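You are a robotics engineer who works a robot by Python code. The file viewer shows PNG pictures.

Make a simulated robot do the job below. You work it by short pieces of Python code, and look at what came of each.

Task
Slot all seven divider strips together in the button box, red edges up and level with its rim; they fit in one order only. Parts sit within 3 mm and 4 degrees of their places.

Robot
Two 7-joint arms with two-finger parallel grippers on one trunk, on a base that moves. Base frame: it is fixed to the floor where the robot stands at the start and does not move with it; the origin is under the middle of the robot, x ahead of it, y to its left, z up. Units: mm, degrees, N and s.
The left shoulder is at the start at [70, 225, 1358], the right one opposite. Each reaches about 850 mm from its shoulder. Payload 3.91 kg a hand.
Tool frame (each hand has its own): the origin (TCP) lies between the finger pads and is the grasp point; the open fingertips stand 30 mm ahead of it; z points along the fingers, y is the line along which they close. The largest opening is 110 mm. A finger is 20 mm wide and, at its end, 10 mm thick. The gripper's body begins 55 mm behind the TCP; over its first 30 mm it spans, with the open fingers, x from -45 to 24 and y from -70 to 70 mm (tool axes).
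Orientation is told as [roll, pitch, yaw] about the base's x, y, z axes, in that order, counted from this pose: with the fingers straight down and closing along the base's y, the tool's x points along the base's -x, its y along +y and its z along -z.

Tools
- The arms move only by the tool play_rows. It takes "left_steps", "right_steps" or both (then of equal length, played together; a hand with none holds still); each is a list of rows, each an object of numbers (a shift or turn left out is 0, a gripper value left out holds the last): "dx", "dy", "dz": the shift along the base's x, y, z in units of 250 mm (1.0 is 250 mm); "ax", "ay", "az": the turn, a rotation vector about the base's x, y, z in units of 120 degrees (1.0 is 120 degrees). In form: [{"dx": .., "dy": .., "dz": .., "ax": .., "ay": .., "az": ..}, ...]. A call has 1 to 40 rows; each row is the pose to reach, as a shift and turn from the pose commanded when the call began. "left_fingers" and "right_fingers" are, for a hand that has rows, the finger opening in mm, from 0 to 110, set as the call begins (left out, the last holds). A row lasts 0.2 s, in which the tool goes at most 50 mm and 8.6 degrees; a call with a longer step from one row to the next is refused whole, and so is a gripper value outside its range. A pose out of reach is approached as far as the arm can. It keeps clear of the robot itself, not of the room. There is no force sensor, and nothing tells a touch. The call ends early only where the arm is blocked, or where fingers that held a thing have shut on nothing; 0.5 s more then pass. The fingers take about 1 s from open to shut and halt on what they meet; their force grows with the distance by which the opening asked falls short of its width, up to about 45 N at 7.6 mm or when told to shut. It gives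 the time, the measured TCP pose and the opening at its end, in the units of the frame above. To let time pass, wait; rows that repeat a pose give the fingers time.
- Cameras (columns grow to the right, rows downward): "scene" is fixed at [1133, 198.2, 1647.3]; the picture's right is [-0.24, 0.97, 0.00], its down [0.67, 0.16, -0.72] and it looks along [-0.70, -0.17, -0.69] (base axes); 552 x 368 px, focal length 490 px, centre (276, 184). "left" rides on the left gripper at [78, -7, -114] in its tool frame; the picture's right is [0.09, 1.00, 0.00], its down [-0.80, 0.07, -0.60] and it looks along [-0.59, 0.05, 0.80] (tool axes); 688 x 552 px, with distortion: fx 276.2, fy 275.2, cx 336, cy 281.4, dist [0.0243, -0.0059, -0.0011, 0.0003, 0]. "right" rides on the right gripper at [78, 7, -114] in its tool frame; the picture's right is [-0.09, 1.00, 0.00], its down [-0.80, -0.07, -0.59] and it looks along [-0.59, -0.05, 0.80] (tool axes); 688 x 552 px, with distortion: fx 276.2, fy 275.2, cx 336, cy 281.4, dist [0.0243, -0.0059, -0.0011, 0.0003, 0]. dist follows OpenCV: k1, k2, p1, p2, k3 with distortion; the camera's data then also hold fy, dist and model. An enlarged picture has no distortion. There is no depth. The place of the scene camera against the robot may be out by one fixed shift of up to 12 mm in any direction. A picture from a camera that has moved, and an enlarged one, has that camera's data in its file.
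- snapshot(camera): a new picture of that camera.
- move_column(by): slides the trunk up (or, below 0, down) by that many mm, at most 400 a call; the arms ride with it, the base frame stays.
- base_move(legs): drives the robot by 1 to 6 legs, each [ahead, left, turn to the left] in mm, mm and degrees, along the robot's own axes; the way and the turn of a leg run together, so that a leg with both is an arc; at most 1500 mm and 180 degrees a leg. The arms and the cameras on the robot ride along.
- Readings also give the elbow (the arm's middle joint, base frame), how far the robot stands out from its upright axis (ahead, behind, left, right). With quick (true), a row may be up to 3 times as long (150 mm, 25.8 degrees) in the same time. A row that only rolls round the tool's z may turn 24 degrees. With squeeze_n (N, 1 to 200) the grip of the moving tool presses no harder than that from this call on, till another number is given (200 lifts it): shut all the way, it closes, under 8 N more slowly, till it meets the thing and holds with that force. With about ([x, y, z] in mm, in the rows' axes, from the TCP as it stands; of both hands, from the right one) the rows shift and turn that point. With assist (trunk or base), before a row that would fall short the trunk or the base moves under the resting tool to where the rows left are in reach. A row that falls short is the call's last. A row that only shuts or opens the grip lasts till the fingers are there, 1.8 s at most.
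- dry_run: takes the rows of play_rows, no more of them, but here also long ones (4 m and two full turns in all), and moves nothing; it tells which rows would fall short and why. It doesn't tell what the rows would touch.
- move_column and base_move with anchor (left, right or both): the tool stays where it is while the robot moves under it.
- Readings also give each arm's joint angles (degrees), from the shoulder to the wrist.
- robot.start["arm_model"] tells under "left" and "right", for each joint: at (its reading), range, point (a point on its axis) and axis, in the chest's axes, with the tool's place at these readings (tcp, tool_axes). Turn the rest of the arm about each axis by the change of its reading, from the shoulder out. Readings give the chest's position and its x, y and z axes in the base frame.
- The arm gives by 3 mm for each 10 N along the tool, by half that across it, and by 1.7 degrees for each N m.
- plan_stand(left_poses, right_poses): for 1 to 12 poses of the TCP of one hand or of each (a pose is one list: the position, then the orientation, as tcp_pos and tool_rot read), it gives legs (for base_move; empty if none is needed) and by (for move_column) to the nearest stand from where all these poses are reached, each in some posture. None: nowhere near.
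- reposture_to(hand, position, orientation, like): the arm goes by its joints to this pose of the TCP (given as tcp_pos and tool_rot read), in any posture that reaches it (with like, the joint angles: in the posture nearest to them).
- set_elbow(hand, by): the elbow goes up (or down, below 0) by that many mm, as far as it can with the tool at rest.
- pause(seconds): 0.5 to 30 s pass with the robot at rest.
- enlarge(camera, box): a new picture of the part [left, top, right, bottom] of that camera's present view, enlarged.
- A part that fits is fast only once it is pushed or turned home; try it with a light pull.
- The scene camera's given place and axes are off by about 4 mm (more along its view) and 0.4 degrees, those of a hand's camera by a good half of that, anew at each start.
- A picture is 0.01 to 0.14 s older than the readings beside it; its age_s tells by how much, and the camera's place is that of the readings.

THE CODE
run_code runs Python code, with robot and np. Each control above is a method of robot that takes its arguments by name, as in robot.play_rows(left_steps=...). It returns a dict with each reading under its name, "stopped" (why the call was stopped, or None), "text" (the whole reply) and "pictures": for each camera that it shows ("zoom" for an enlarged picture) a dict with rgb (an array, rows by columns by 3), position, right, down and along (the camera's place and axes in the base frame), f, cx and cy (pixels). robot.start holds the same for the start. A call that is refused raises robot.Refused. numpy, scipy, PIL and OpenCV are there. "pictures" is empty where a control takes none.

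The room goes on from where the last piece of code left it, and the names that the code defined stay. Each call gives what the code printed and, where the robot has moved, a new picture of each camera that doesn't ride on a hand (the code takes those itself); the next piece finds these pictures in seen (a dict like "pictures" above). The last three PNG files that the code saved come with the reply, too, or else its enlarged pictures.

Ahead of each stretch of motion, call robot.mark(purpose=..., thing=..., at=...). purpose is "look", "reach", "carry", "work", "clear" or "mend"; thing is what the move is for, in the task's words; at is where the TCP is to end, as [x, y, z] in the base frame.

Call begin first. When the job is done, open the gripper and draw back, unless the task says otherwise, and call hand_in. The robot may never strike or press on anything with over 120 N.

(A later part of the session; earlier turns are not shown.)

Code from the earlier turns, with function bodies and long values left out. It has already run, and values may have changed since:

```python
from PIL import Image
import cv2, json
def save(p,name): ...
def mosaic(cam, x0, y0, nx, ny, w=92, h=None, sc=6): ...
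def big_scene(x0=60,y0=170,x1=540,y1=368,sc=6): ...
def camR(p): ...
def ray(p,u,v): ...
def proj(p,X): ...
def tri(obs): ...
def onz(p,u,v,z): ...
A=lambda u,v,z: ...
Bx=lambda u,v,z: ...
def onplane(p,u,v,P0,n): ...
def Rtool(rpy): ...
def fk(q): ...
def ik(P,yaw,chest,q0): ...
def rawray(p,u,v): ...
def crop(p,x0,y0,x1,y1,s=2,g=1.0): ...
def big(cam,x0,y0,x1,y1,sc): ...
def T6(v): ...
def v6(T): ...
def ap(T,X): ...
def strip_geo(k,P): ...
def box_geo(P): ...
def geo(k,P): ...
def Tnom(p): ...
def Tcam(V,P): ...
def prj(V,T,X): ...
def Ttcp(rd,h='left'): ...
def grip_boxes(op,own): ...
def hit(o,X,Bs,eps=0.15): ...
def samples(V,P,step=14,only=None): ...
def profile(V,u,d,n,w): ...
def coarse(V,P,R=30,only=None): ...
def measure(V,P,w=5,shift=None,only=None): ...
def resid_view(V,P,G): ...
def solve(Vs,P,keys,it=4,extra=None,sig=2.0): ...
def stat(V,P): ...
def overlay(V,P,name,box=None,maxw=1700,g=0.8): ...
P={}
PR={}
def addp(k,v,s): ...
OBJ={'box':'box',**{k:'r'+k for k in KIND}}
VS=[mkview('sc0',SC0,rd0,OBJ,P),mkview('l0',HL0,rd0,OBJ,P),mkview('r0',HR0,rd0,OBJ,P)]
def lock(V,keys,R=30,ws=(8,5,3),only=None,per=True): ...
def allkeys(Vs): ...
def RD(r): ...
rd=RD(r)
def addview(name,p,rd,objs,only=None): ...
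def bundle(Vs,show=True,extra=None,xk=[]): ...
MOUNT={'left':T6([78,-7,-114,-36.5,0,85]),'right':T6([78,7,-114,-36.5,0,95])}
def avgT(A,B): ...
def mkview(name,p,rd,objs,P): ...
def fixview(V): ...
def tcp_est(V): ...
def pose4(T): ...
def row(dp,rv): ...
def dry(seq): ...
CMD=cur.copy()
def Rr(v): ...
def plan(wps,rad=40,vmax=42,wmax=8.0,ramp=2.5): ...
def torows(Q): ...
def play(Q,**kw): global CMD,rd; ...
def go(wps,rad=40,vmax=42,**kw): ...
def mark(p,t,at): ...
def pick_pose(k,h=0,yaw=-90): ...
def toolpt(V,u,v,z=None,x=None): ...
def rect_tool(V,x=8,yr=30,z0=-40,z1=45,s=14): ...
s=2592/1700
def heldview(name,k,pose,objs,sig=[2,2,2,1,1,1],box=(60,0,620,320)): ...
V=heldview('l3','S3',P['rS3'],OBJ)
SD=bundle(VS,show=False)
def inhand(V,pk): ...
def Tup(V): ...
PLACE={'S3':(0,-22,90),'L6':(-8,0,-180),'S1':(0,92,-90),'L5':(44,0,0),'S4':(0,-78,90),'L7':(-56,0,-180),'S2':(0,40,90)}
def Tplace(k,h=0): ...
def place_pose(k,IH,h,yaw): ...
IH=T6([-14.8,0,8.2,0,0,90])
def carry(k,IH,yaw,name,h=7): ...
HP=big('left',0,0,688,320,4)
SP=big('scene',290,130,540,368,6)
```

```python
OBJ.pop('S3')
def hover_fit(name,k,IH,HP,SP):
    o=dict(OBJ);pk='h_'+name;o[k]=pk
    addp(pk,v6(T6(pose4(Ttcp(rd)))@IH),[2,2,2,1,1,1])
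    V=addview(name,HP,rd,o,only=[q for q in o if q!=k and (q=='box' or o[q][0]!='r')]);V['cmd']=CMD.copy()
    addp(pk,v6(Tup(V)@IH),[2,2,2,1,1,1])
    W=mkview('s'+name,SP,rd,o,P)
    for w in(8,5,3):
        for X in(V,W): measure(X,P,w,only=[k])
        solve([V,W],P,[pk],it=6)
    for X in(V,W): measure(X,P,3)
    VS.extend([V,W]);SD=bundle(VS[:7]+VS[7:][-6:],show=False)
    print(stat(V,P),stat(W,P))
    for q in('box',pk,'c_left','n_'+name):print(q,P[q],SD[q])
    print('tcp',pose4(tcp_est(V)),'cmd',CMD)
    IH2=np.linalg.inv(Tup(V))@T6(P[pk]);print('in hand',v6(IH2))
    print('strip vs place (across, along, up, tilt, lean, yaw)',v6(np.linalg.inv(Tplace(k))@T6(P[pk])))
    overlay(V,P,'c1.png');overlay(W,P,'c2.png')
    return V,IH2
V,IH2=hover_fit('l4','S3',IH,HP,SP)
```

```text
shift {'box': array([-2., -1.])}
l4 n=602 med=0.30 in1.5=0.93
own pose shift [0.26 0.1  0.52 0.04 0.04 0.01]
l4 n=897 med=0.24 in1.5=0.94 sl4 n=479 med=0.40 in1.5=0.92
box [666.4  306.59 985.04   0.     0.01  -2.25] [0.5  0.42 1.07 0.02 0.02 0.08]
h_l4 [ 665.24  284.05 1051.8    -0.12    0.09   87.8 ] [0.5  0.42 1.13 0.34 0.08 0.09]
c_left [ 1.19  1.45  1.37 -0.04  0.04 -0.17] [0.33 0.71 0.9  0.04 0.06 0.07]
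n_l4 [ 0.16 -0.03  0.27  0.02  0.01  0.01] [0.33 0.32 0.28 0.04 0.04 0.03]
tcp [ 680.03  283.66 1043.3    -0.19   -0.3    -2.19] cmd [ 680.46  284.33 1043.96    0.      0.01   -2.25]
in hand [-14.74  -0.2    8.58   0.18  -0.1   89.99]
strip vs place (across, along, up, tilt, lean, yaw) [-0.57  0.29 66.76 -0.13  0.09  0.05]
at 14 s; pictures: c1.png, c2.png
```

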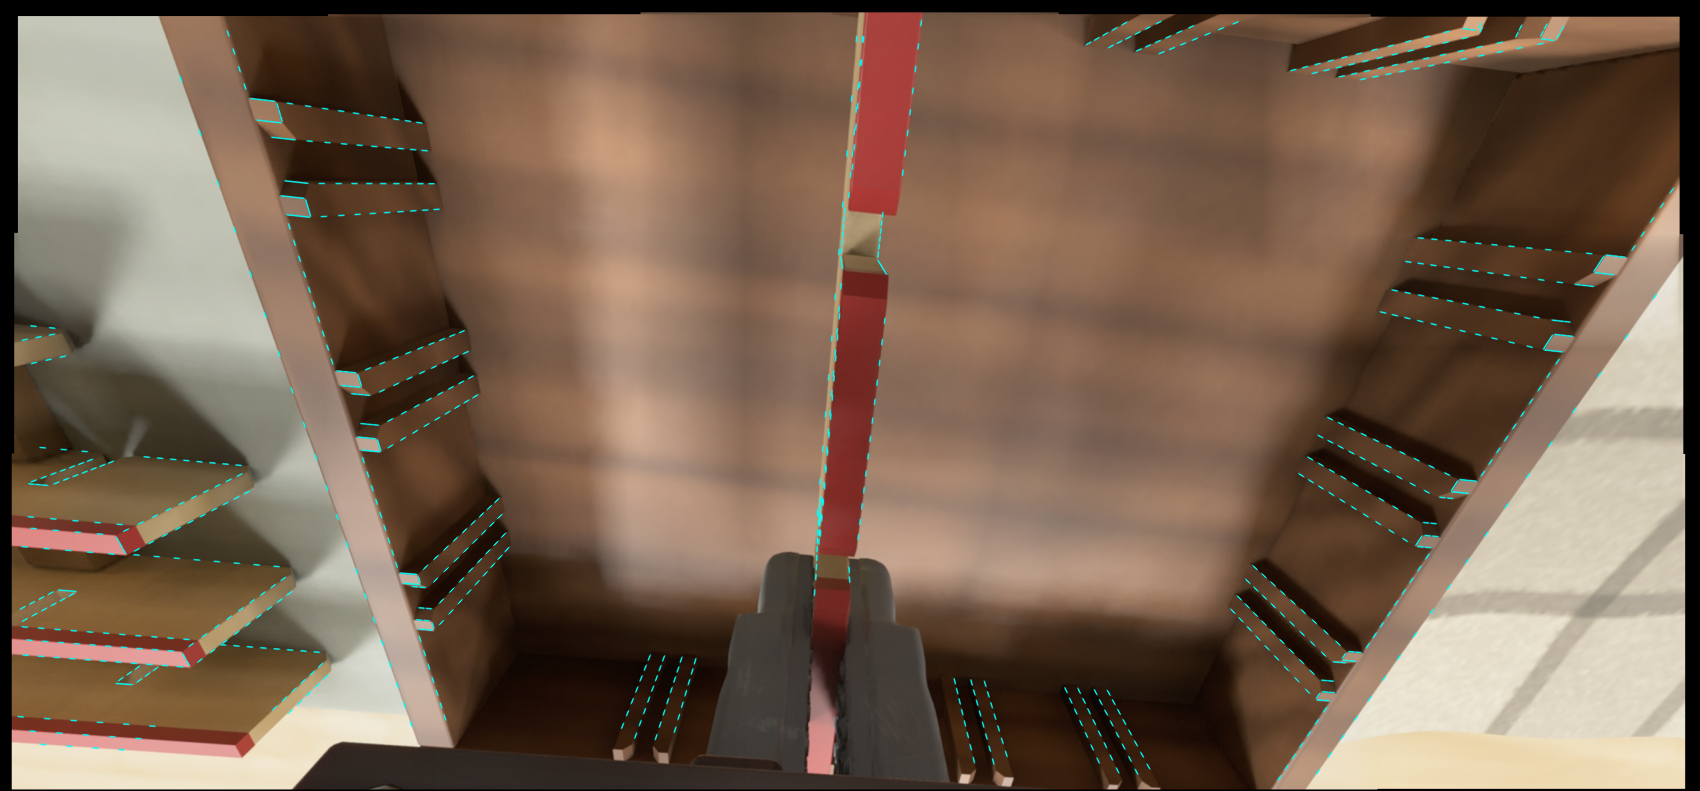

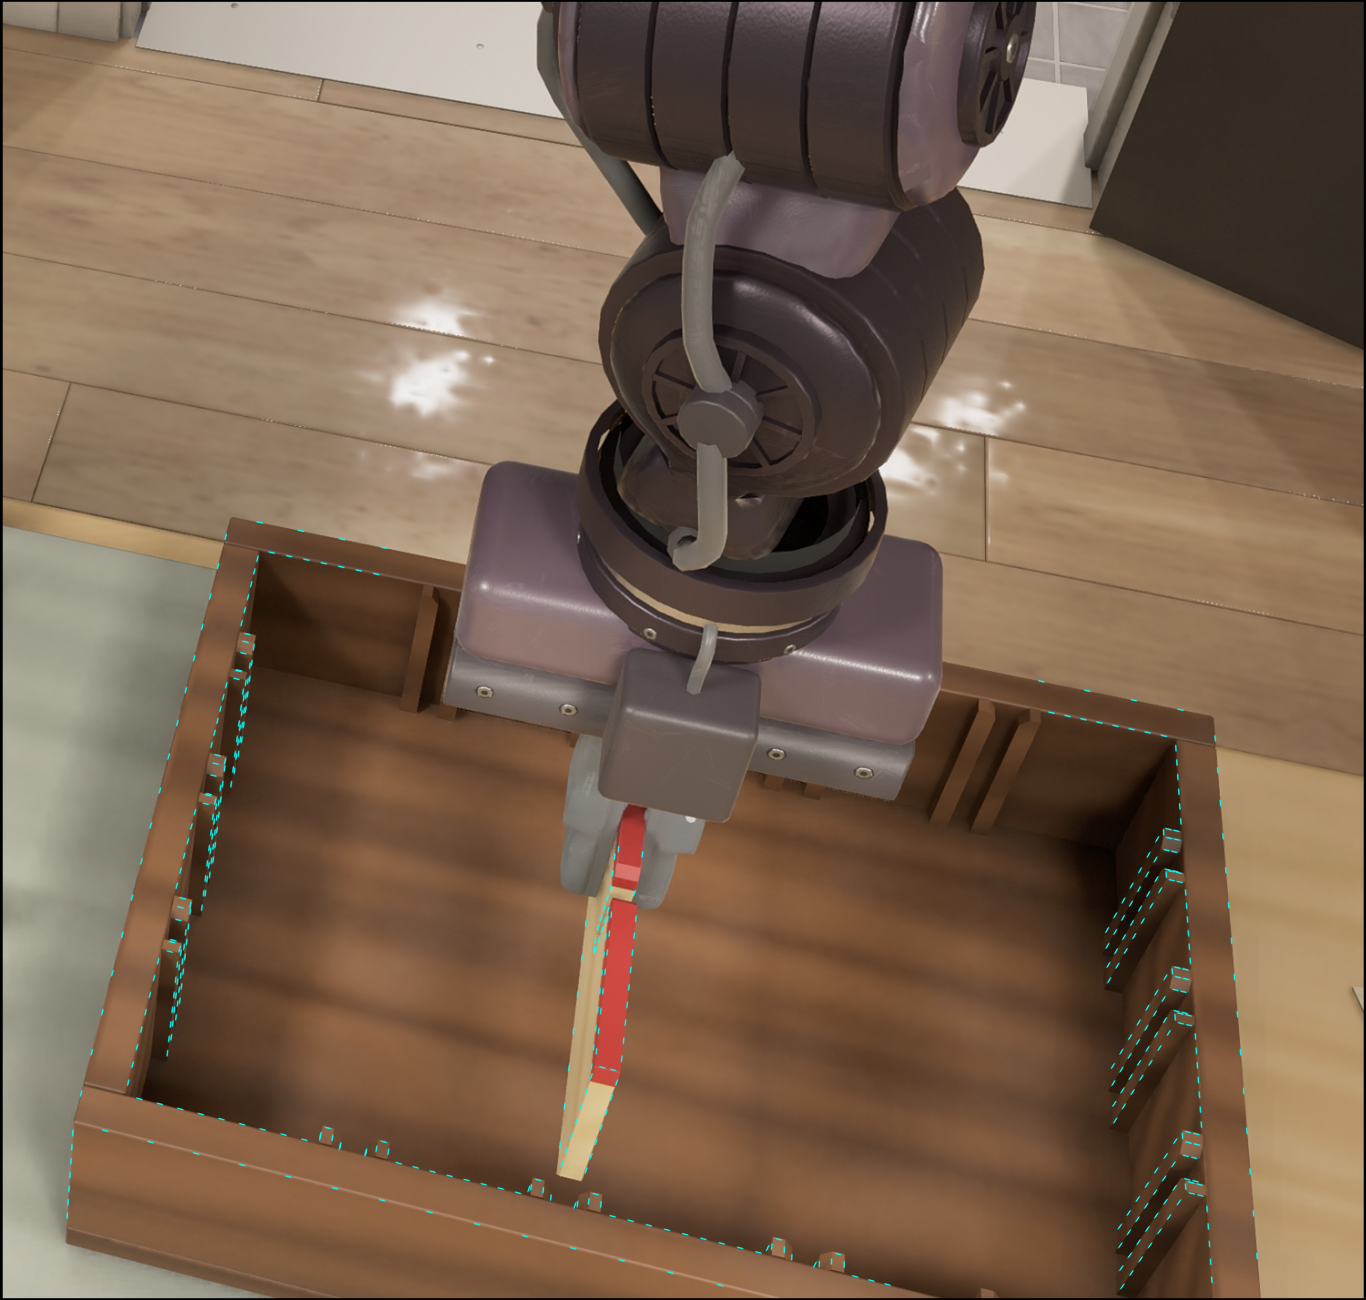

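```python
def insert(k,pk,name,over=2.5,h_end=None):
    # world correction that takes the held strip to its place, applied to the commanded pose
    Ts=T6(P[pk]);h0=v6(np.linalg.inv(Tplace(k))@Ts)[2];Tt=Tup(VS[-2]);act=v6(Tt)
    def q(h):
        t=v6(Tplace(k,h)@np.linalg.inv(Ts)@Tt);d=np.r_[CMD[:3]+t[:3]-act[:3],(Rr(t)*Rr(act).inv()*Rr(CMD)).as_euler('xyz',degrees=True)]
        d[5]+=360*round((CMD[5]-d[5])/360);return d
    hs=[h0-1.5,62,58,53,46,39,33,28,22,15,8,3,0,-over]
    Q=np.array([q(h) for h in hs]);mark('carry',name,Q[-2]);return play(Q)
def check(name,k,show=True):
    o=dict(OBJ);pk='h_'+name;o[k]=pk;addp(pk,v6(T6(pose4(Ttcp(rd)))@IH2),[2,2,2,1,1,1])
    V=addview(name,big('left',0,0,688,320,4),rd,o,only=[q for q in o if q!=k and (q=='box' or o[q][0]!='r')])
    addp(pk,v6(Tup(V)@IH2),[2,2,2,1,1,1]);W=mkview('s'+name,big('scene',290,200,540,368,6),rd,o,P)
    for w in(8,5,3):
        for X in(V,W): measure(X,P,w,only=[k])
        solve([V,W],P,[pk],it=6)
    print(stat(V,P),stat(W,P));print('tcp',pose4(tcp_est(V)),'cmd',CMD);print('in hand',v6(np.linalg.inv(Tup(V))@T6(P[pk])))
    print('strip vs place',v6(np.linalg.inv(Tplace(k))@T6(P[pk])));print('box shift px',coarse(W,P,10,only=['box']))
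    if show: overlay(V,P,'c1.png');overlay(W,P,'c2.png')
    return V,W
r=insert('S3','h_l4','first divider strip down its grooves')
_=check('c1','S3')
```

```text
rows 14 t 17.2 cmd [680.74 284.89 974.66   0.1    0.13  -2.29] read [680.9, 284.5, 976.8] [0.1, -0.3, -2.3] open 5.3 q [95.7, 56.1, -123.3, 73.8, -62.7, 10.6, 107.2] chest [169.1, -150.9, 1357.8]
shift {'box': array([1., 3.])}
c1 n=316 med=0.27 in1.5=0.95
own pose shift [ 0.4  -0.29 -0.35 -0.06 -0.14 -0.07]
c1 n=426 med=0.35 in1.5=0.92 sc1 n=42 med=0.38 in1.5=0.81
tcp [680.43 284.17 977.11  -0.07  -0.38  -2.25] cmd [680.74 284.89 974.66   0.1    0.13  -2.29]
in hand [-14.43  -0.17   8.95   0.58  -0.17  90.03]
strip vs place [-0.01 -0.41  0.93  0.2  -0.09  0.03]
box shift px [0. 0.]
at 17 s; pictures: scene, c1.png, c2.png
```

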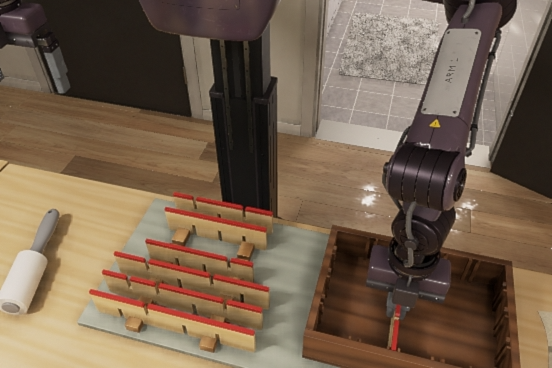

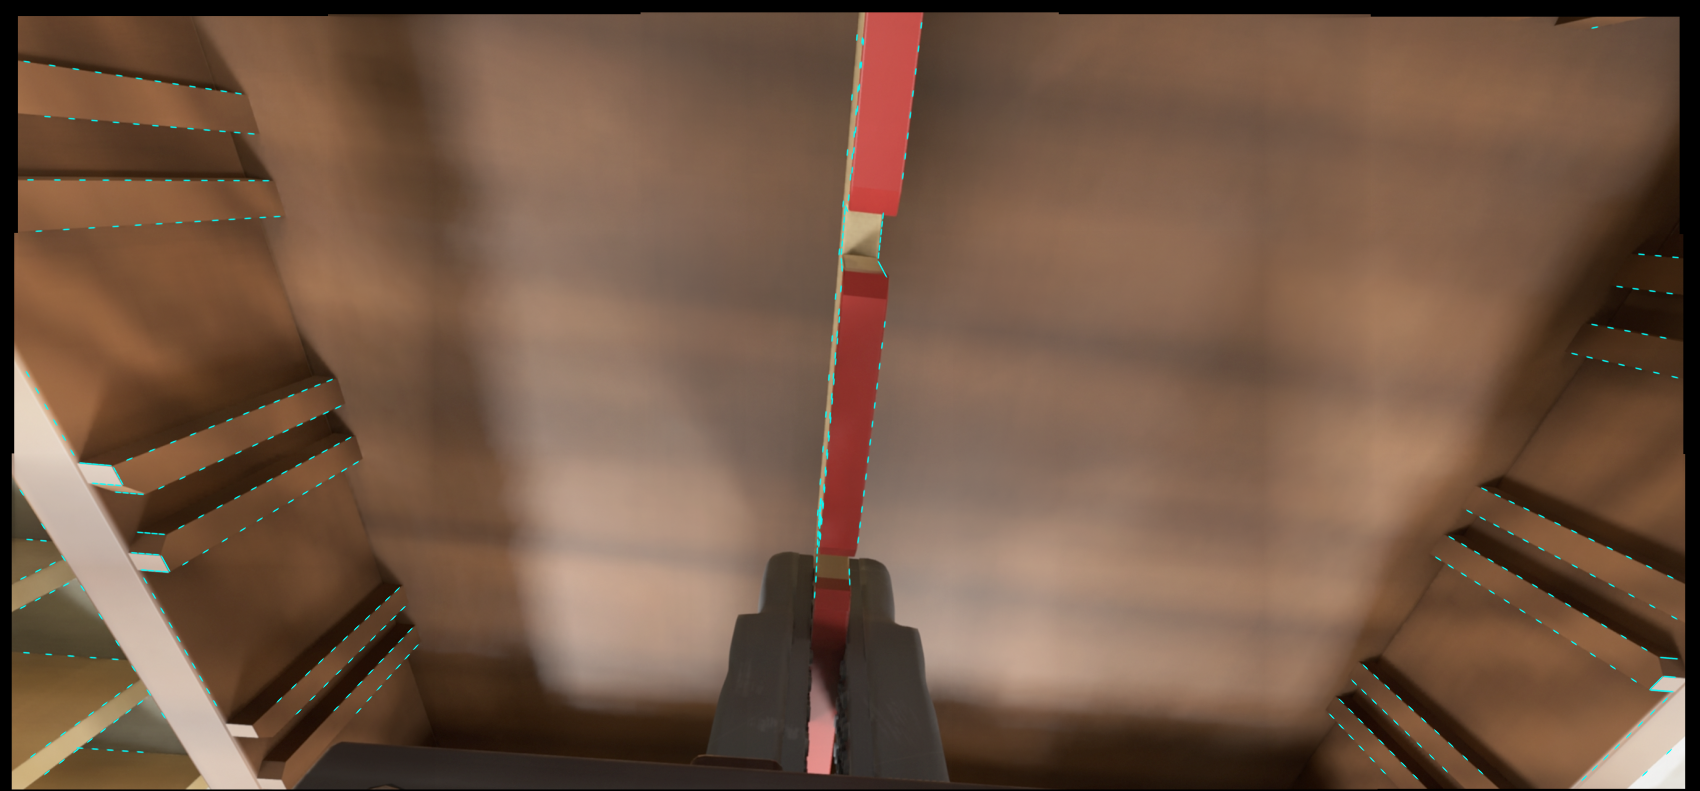

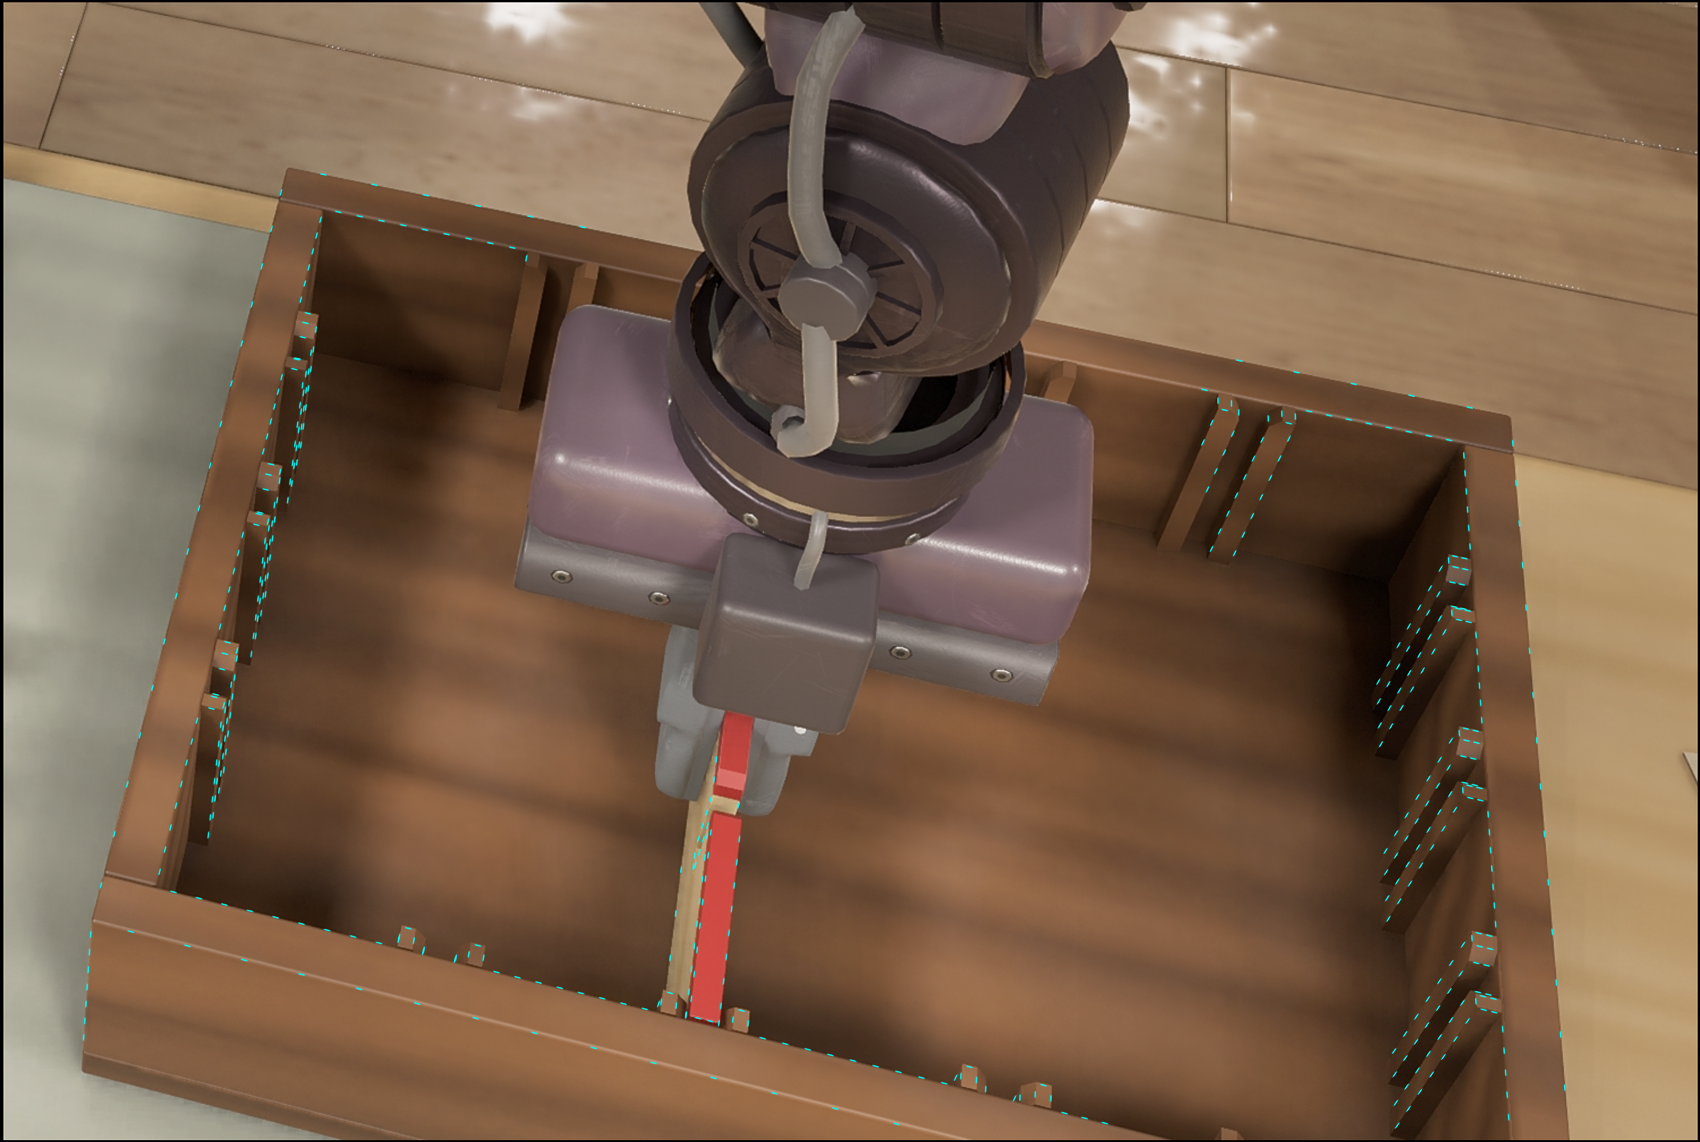

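```python
seat=CMD.copy();q=CMD.copy();q[2]=979.8
mark('work','first divider strip: light pull to try the fit',q)
go([q],vmax=4)
_=check('c2','S3',show=False)
```

```text
rows 4 t 18.3 cmd [680.74 284.89 979.8    0.1    0.13  -2.29] read [681.9, 284.8, 979.5] [-0.2, -0.2, -2.2] open 5.3 q [96.1, 56.5, -123.2, 74.0, -63.2, 10.7, 106.9] chest [170.7, -149.8, 1358.3]
shift {'box': array([ 4., 12.])}
c2 n=338 med=0.24 in1.5=0.93
own pose shift [ 0.28 -1.3  -0.67 -0.05 -0.1   0.04]
c2 n=446 med=0.30 in1.5=0.91 sc2 n=41 med=0.30 in1.5=0.83
tcp [679.77 284.78 979.29  -0.22  -0.24  -2.26] cmd [680.74 284.89 979.8    0.1    0.13  -2.29]
in hand [-14.44  -0.22   8.99   0.68  -0.17  90.03]
strip vs place [0.55 0.27 3.18 0.43 0.05 0.02]
box shift px [0. 0.]
at 18 s; pictures: scene, 305_zoom.png, 306_zoom.png, 307_zoom.png
```

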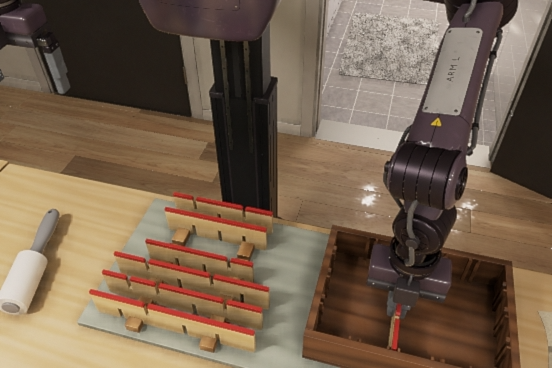

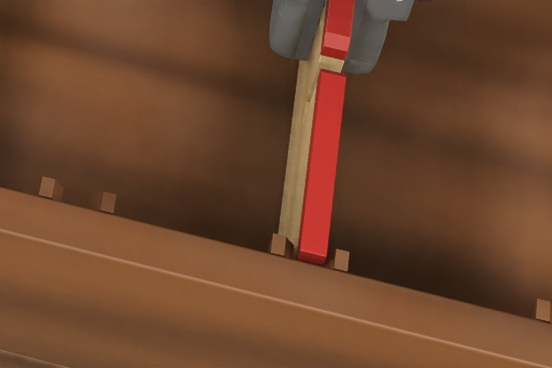

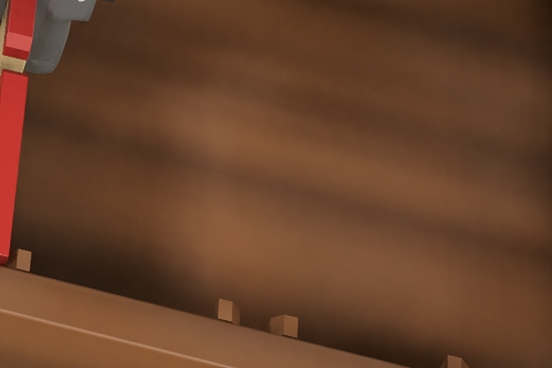

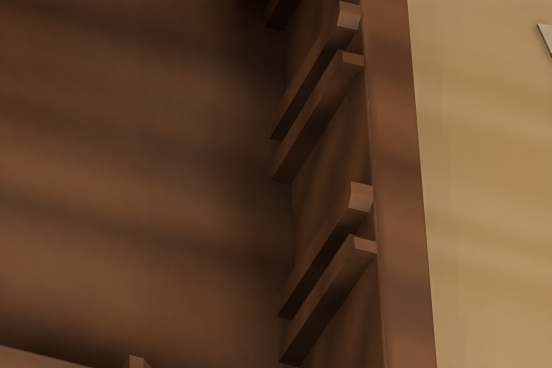

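```python
q=seat.copy();q[2]=971.5
mark('work','first divider strip: press home',[q[0],q[1],977])
go([q],vmax=5)
V,W=check('c3','S3',show=False);Image.fromarray(crop(W,480,780,780,1000,3,0.8)).save('c1.png')
```

```text
rows 4 t 19.2 cmd [680.74 284.89 971.5    0.1    0.13  -2.29] read [680.9, 284.0, 976.5] [0.1, -0.3, -2.3] open 5.3 q [95.3, 56.0, -123.0, 73.3, -62.8, 10.7, 106.9] chest [168.1, -150.9, 1358.4]
shift {'box': array([-1.,  5.])}
c3 n=288 med=0.27 in1.5=0.94
own pose shift [ 0.3   0.02 -0.23  0.15 -0.08 -0.1 ]
c3 n=397 med=0.37 in1.5=0.91 sc3 n=42 med=0.28 in1.5=0.81
tcp [680.54 284.31 976.4   -0.12  -0.17  -2.24] cmd [680.74 284.89 971.5    0.1    0.13  -2.29]
in hand [-14.62  -0.21   9.29   0.27  -0.18  90.03]
strip vs place [ 0.1  -0.35  0.61  0.1  -0.05  0.03]
box shift px [0. 0.]
at 19 s; pictures: scene, c1.png
```

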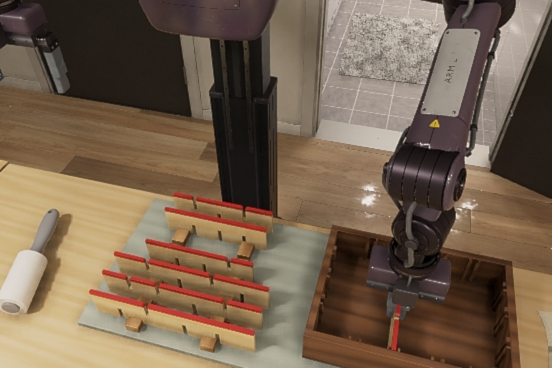

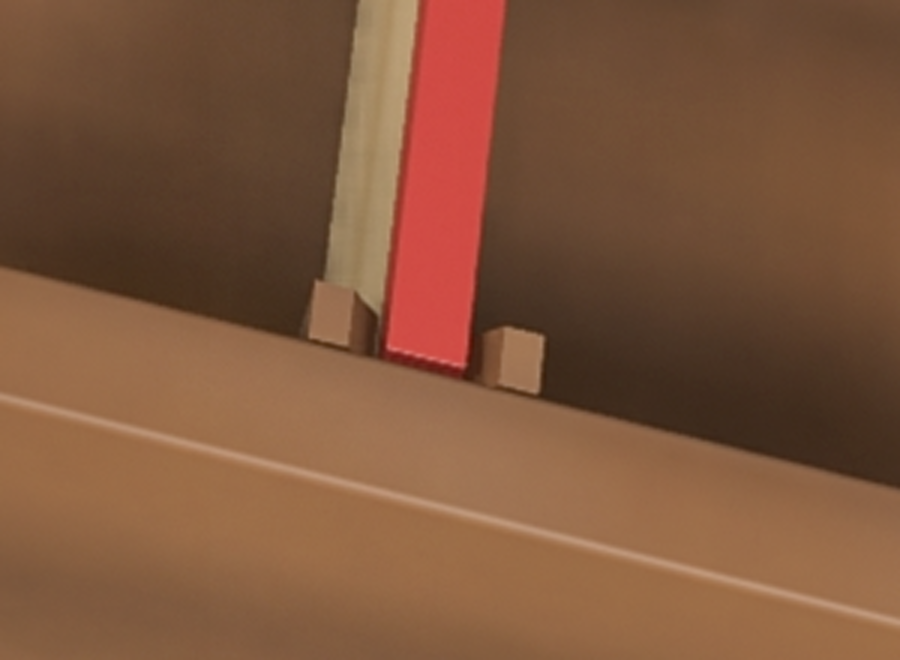

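```python
def plan(wps,rad=40,vmax=42,wmax=8.2,ramp=2.0):
    W=[CMD.copy()]+[np.array(w,float) for w in wps];pts=[W[0]];rad=np.ones(len(W))*rad if np.isscalar(rad) else np.r_[0,rad]
    def line(b):
        a=pts[-1];pts.extend([a+(b-a)*t for t in np.linspace(0,1,12)[1:]])
    for i in range(1,len(W)-1):
        a,b,c=W[i-1:i+2];la=np.linalg.norm((a-b)[:3]);lc=np.linalg.norm((c-b)[:3])
        p0=b+(a-b)*min(rad[i]/la,.9 if i==1 else .5);p2=b+(c-b)*min(rad[i]/lc,.9 if i==len(W)-2 else .5)
        line(p0);pts+=[(1-t)**2*p0+2*t*(1-t)*b+t*t*p2 for t in np.linspace(0,1,16)[1:]]
    line(W[-1]);pts=np.array(pts);d=np.diff(pts,axis=0)
    vm=np.minimum(vmax,np.interp(pts[1:,2],[1020,1055],[24,44]))
    s=np.r_[0,np.cumsum(np.maximum(np.linalg.norm(d[:,:3],axis=1)/vm,np.linalg.norm(d[:,3:],axis=1)/wmax)+1e-9)]
    n=1
    while True:
        k=np.arange(n)+.5;v=np.minimum(1,np.minimum(k+.3,n-k+.1)/ramp)
        if v.sum()>=s[-1]: break
        n+=1
    ss=np.cumsum(v)/v.sum()*s[-1]
    return np.array([np.interp(ss,s,pts[:,j]) for j in range(6)]).T
def release(k,name):
    q=CMD.copy();q[2]=976.3;mark('clear',name,[q[0],q[1],1030]);r=play([q],left_fingers=26)
    assert r['left_opening']>15
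    addp('p'+k,v6(Tplace(k,.4)),[.6,.6,.5,.2,.5,.3]);OBJ[k]='p'+k
def fetch(k,name,yaw=-90):
    g=pick_pose(k,0,yaw)+[.3,.8,.3,.1,.2,0];a=CMD.copy();a[2]=1062;b=g.copy();b[2]=1062
    Q=plan([a,b,g],[38,36]);t=robot.dry_run(left_steps=torows(Q))['text'];assert 'every row' in t,t
    mark('reach',name,g);play(Q);play([CMD],left_fingers=0,squeeze_n=25)
    OBJ.pop(k);nm='g'+k;pk='h_'+nm;addp(pk,P['r'+k],[1,.3,.3,.1,1,.5]);o=dict(OBJ);o[k]=pk
    V=mkview(nm,big('left',0,0,688,320,4),rd,o,P);V['cmd']=CMD.copy()
    n='n_'+nm;PR[n][1][:]*=3;lock(V,[n])
    for w in(6,4,3): measure(V,P,w);solve([V],P,[n,pk],it=5)
    PR[n][1][:]/=3
    ih=np.linalg.inv(Tup(V))@T6(P[pk]);print(stat(V,P),P[n]);print('tcp',pose4(tcp_est(V)),'moved',P[pk]-P['r'+k],'in hand',v6(ih));overlay(V,P,'c1.png',maxw=1300)
    return V,ih
release('S3','first divider strip')
V,ih=fetch('L6','second divider strip (long, one slot from below)')
```

```text
rows 1 t 20.2 cmd [680.74 284.89 976.3    0.1    0.13  -2.29] read [681.1, 283.9, 976.7] [-0.2, 0.2, -2.3] open 26.2 q [95.4, 55.8, -123.0, 73.0, -63.3, 11.1, 106.8] chest [168.2, -150.3, 1357.9]
rows 19 t 25.1 cmd [732.14 -64.26 965.65   0.1    0.2  -92.25] read [731.7, -66.1, 965.9] [-0.1, 0.2, -92.3] open 26.2 q [93.9, 8.8, -126.3, 65.7, -58.2, 17.3, 58.4] chest [169.7, -151.2, 1357.1]
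rows 1 t 26.9 cmd [732.14 -64.26 965.65   0.1    0.2  -92.25] read [732.1, -66.2, 964.9] [-0.1, 0.3, -92.4] open 5.2 q [93.9, 8.7, -126.3, 65.4, -58.5, 17.5, 58.3] chest [169.6, -151.4, 1357.1]
gL6 n=528 med=0.45 in1.5=0.92
gL6 n=551 med=0.41 in1.5=0.95 [ 0.36 -0.19 -0.61 -0.02  0.01 -0.16]
tcp [732.83 -65.53 965.36  -0.26   0.29 -92.22] moved [ 0.08 -0.07  0.   -0.   -0.58  0.05] in hand [-4.4  -0.96  7.96 -0.3  -0.83 90.02]
at 27 s; pictures: scene, c1.png
```

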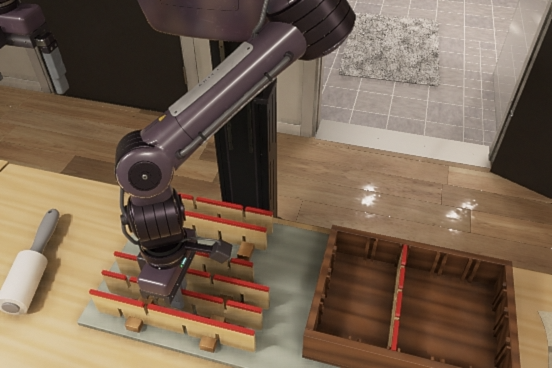

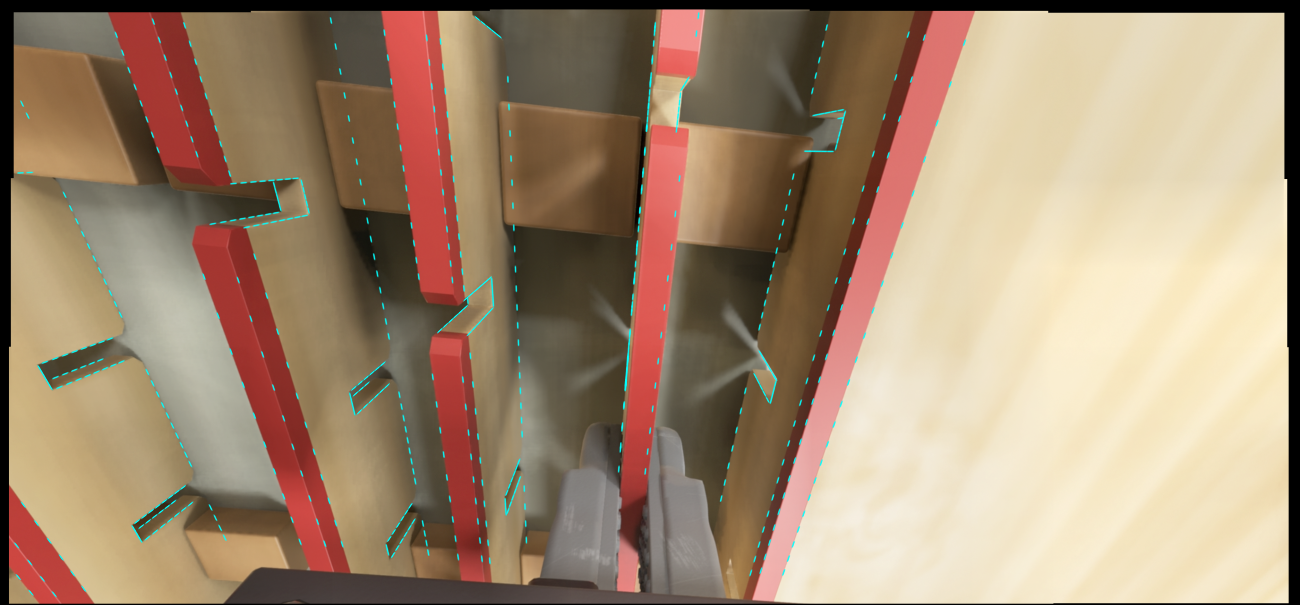

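```python
def grip_fit(V,k):
    n='n_'+V['name'];pk=V['objs'][k];PR[n][1][:]*=3;V['M']={}
    lock(V,[n],only=[q for q in V['objs'] if q!=k and V['objs'][q][0]=='r'] or [k])
    v=v6(np.linalg.inv(Tup(V))@T6(P['r'+k]));s=np.sign(v[5]);v[1]=-.15;v[4]=-.12*s;v[5]=90*s;ih=T6(v)
    addp(pk,v6(Tup(V)@ih),[.3,.3,.3,.1,.3,.3])
    for w in(4,3): measure(V,P,w);solve([V],P,[n,pk],it=5)
    PR[n][1][:]/=3;ih=np.linalg.inv(Tup(V))@T6(P[pk])
    print(stat(V,P),P[n]);print('tcp',pose4(tcp_est(V)),'moved',P[pk]-P['r'+k],'in hand',v6(ih));return ih
def fetch(k,name,yaw=-90):
    g=pick_pose(k,0,yaw)+[0,1.0,.3,.2,.1,0];a=CMD.copy();a[2]=1062;b=g.copy();b[2]=1062
    Q=plan([a,b,g],[38,36]);t=robot.dry_run(left_steps=torows(Q))['text'];assert 'every row' in t,t
    mark('reach',name,g);play(Q);play([CMD],left_fingers=0,squeeze_n=25)
    OBJ.pop(k);nm='g'+k;pk='h_'+nm;addp(pk,P['r'+k],[1,.3,.3,.1,1,.5]);o=dict(OBJ);o[k]=pk
    V=mkview(nm,big('left',0,0,688,320,4),rd,o,P);V['cmd']=CMD.copy();ih=grip_fit(V,k);overlay(V,P,'c0.png',maxw=1300)
    return V,ih
def carry(k,IH,yaw,name,h=7):
    hv=place_pose(k,IH,60+h,yaw)+[.3,.6,.5,.2,.3,0];a=CMD.copy();a[2]=1076;b=hv.copy();b[2]=1076
    Q=plan([a,b,hv],[42,40]);t=robot.dry_run(left_steps=torows(Q))['text'];assert 'every row' in t,t
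    mark('carry',name,place_pose(k,IH,0,yaw));return play(Q)
IH=grip_fit(V,'L6')
r=carry('L6',IH,-270,'second divider strip into the button box')
HP=big('left',0,0,688,320,4);SP=big('scene',290,180,540,368,6)
V,IH2=hover_fit('l5','L6',IH,HP,SP);print('S3',v6(np.linalg.inv(Tplace('S3'))@T6(P['pS3'])))
```

```text
shift {'S1': array([0., 0.]), 'S2': array([0., 0.]), 'S4': array([0., 0.]), 'L5': array([0., 0.]), 'L7': array([ 0., -1.])}
gL6 n=476 med=0.44 in1.5=0.96
gL6 n=565 med=0.48 in1.5=0.92 [ 0.35 -0.18 -0.61 -0.02  0.01 -0.16]
tcp [732.83 -65.53 965.37  -0.26   0.29 -92.22] moved [ 0.86  0.07 -0.05 -0.    0.25 -0.03] in hand [-4.57 -0.19  7.91 -0.29  0.   89.94]
rows 27 t 33.3 cmd [ 658.7   312.03 1044.61    0.21    0.59 -272.19] read [659.5, 311.0, 1044.9] [0.2, 0.7, 88.2] open 5.2 q [113.5, 61.6, -134.8, 80.6, -68.0, 15.2, -164.3] chest [169.2, -150.0, 1358.3]
shift {'box': array([-5., -7.]), 'S3': array([-8., -7.])}
l5 n=602 med=0.41 in1.5=0.92
own pose shift [0.78 0.78 0.91 0.03 0.07 0.07]
l5 n=682 med=0.25 in1.5=0.92 sl5 n=630 med=0.36 in1.5=0.90
box [666.77 306.34 985.02   0.01   0.01  -2.28] [0.29 0.26 0.47 0.02 0.02 0.06]
h_l5 [ 658.06  308.33 1051.92    0.39   -0.37  178.14] [0.3  0.28 0.5  0.1  0.08 0.09]
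c_left [ 1.26  1.71  1.64 -0.03  0.02 -0.14] [0.25 0.37 0.44 0.04 0.05 0.06]
n_l5 [0.46 0.29 0.44 0.   0.04 0.04] [0.37 0.33 0.28 0.05 0.04 0.04]
tcp [ 658.02  312.05 1043.85    0.3     0.71   88.16] cmd [ 658.7   312.03 1044.61    0.21    0.59 -272.19]
in hand [-3.82 -0.12  8.02 -0.32 -0.06 89.99]
strip vs place (across, along, up, tilt, lean, yaw) [ 0.79 -1.66 66.9   0.4  -0.36  0.43]
S3 [ 0.11 -0.34  0.41 -0.01 -0.07  0.02]
at 33 s; pictures: scene, c1.png, c2.png
```

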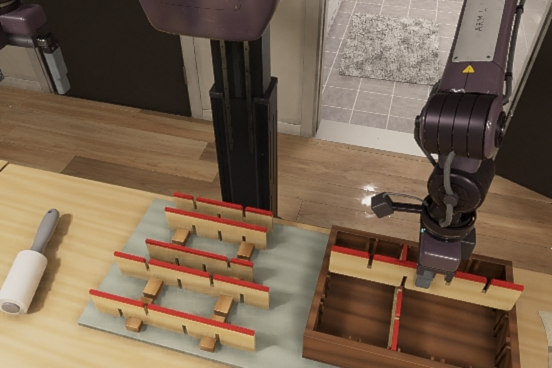

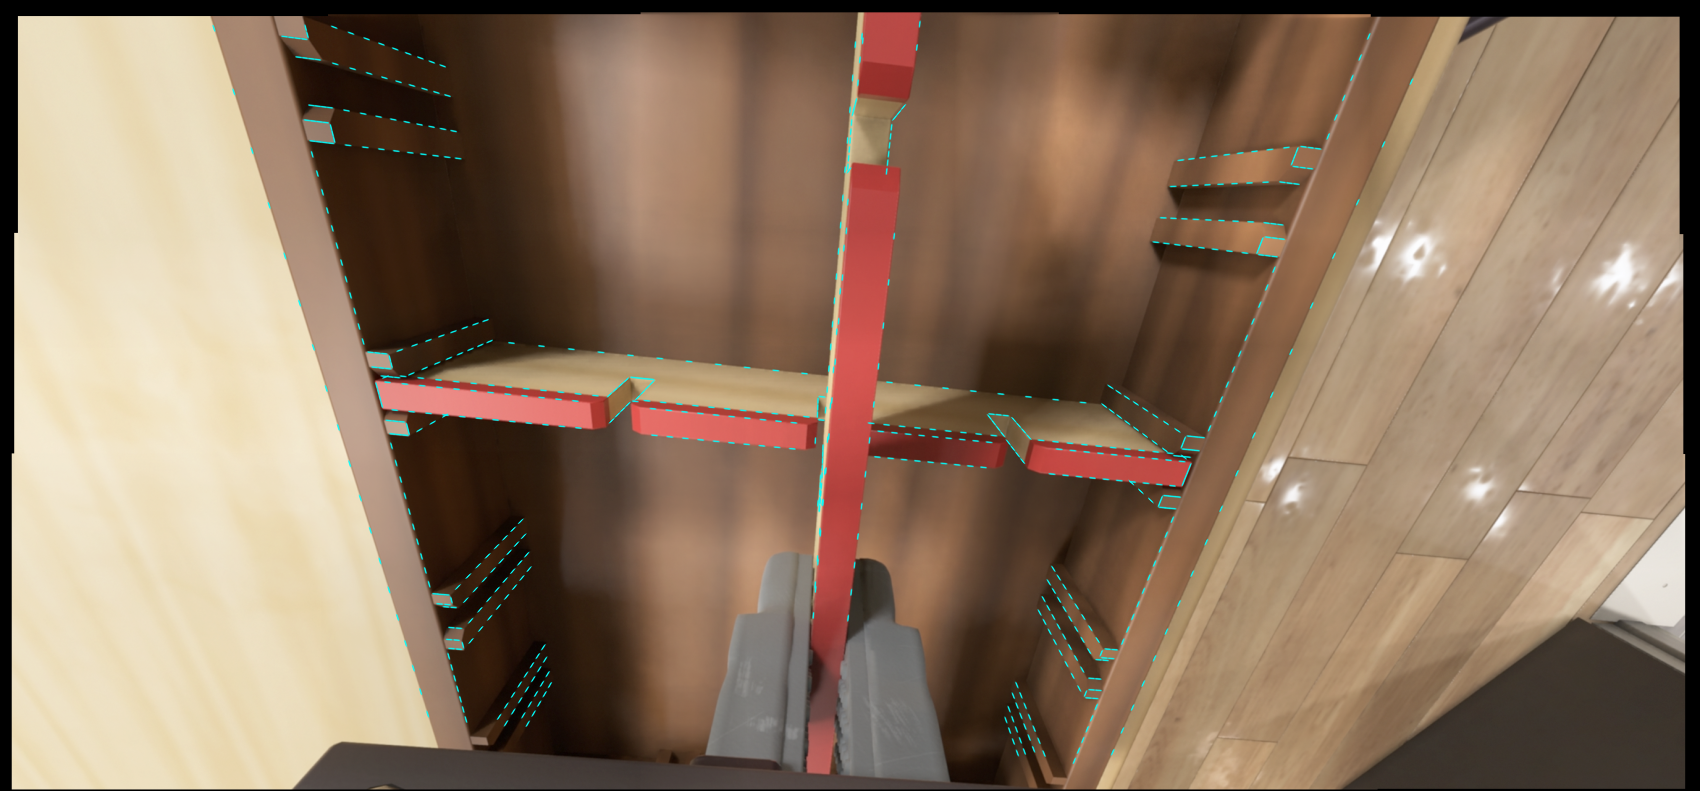

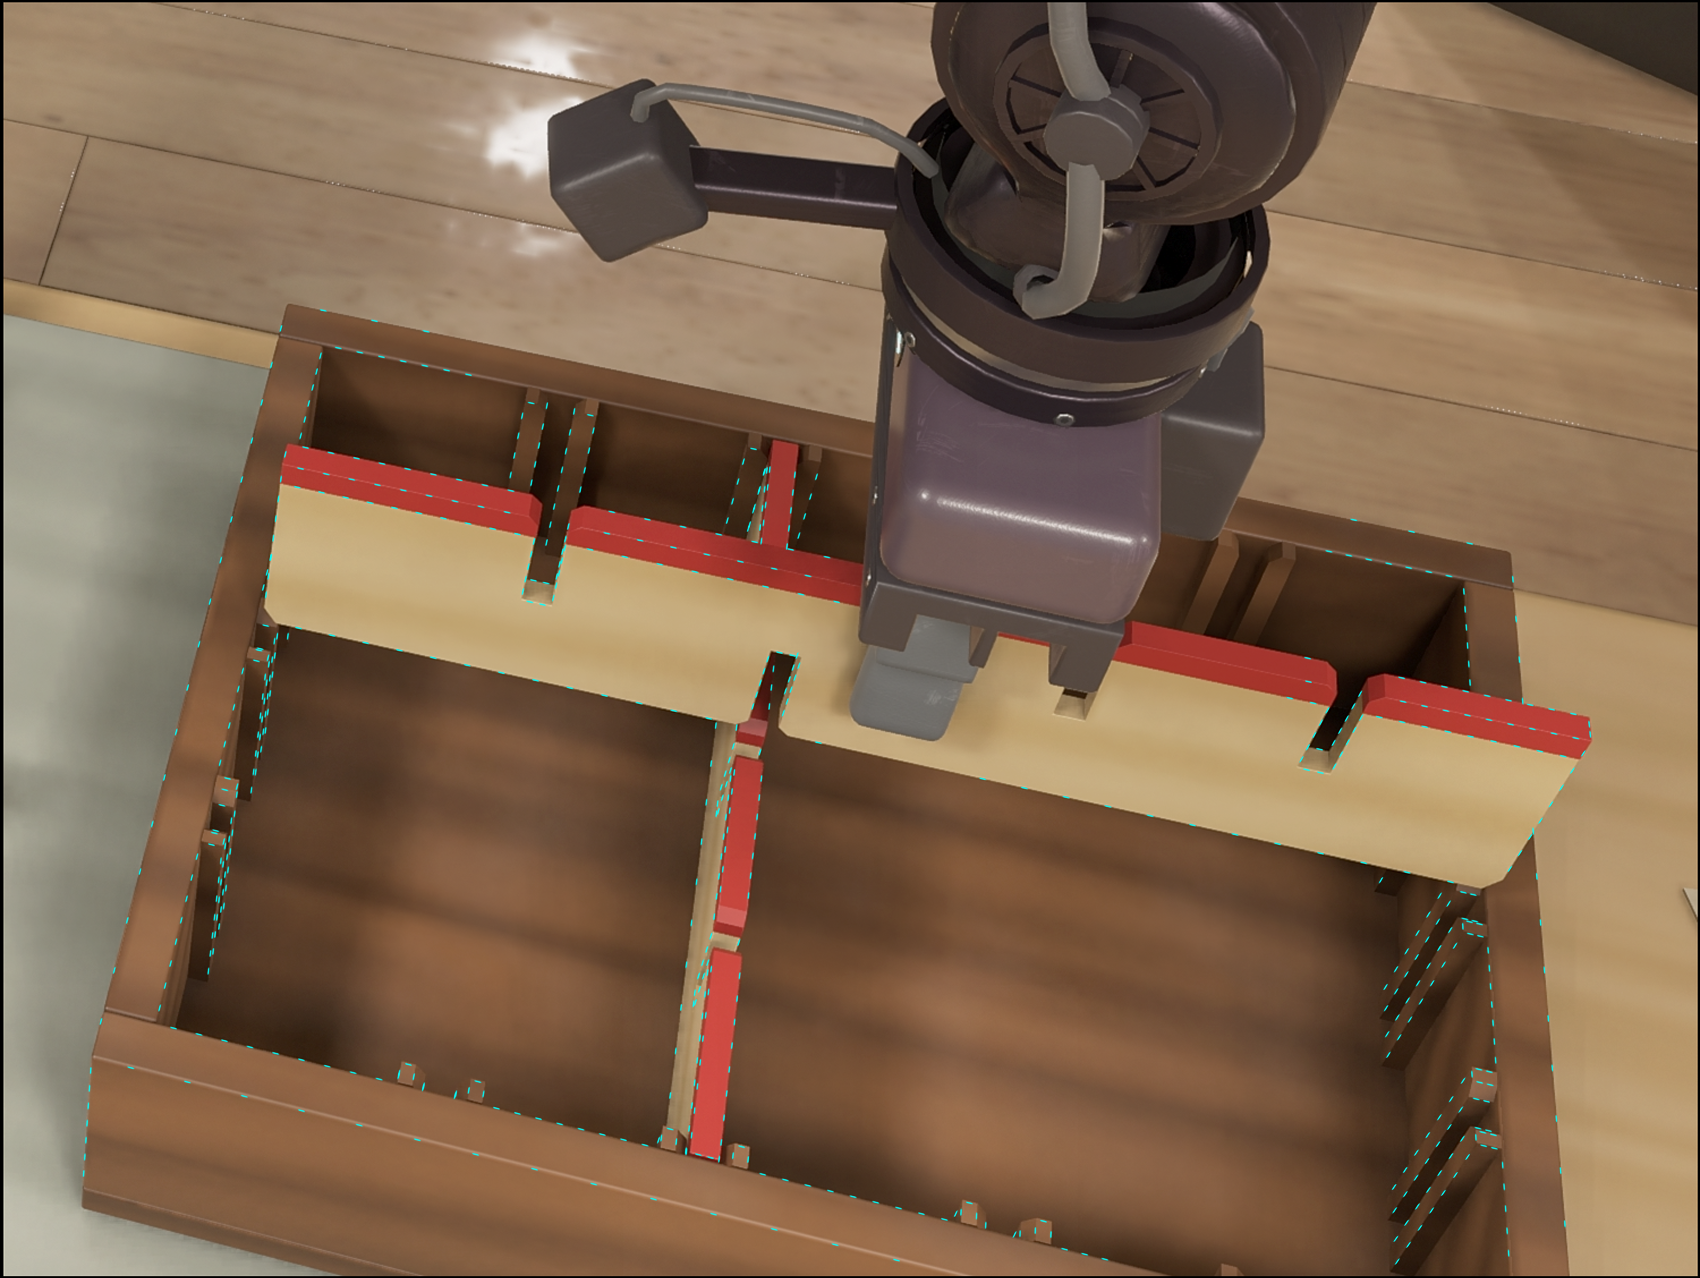

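```python
r=insert('L6','h_l5','second divider strip down its grooves')
V,W=check('c4','L6',show=False);overlay(W,P,'c2.png')
```

```text
rows 14 t 36.3 cmd [ 659.5   310.41  975.23   -0.14    0.19 -272.62] read [658.8, 310.1, 976.7] [-0.2, 0.1, 87.3] open 5.3 q [100.4, 60.0, -130.3, 76.8, -60.0, 11.8, -164.5] chest [169.4, -150.3, 1359.8]
shift {'box': array([3., 9.]), 'S3': array([ 3., -1.])}
c4 n=451 med=0.57 in1.5=0.80
own pose shift [-2.11  0.33 -0.48  0.09  0.56  0.09]
c4 n=531 med=0.53 in1.5=0.81 sc4 n=137 med=0.50 in1.5=0.93
tcp [659.25 310.4  977.33   0.26   0.23  87.61] cmd [ 659.5   310.41  975.23   -0.14    0.19 -272.62]
in hand [-4.46 -0.1   8.65  0.17 -0.1  90.21]
strip vs place [-0.46  0.66  0.99  0.41 -0.36  0.1 ]
box shift px [0. 0.]
at 36 s; pictures: scene, c2.png
```

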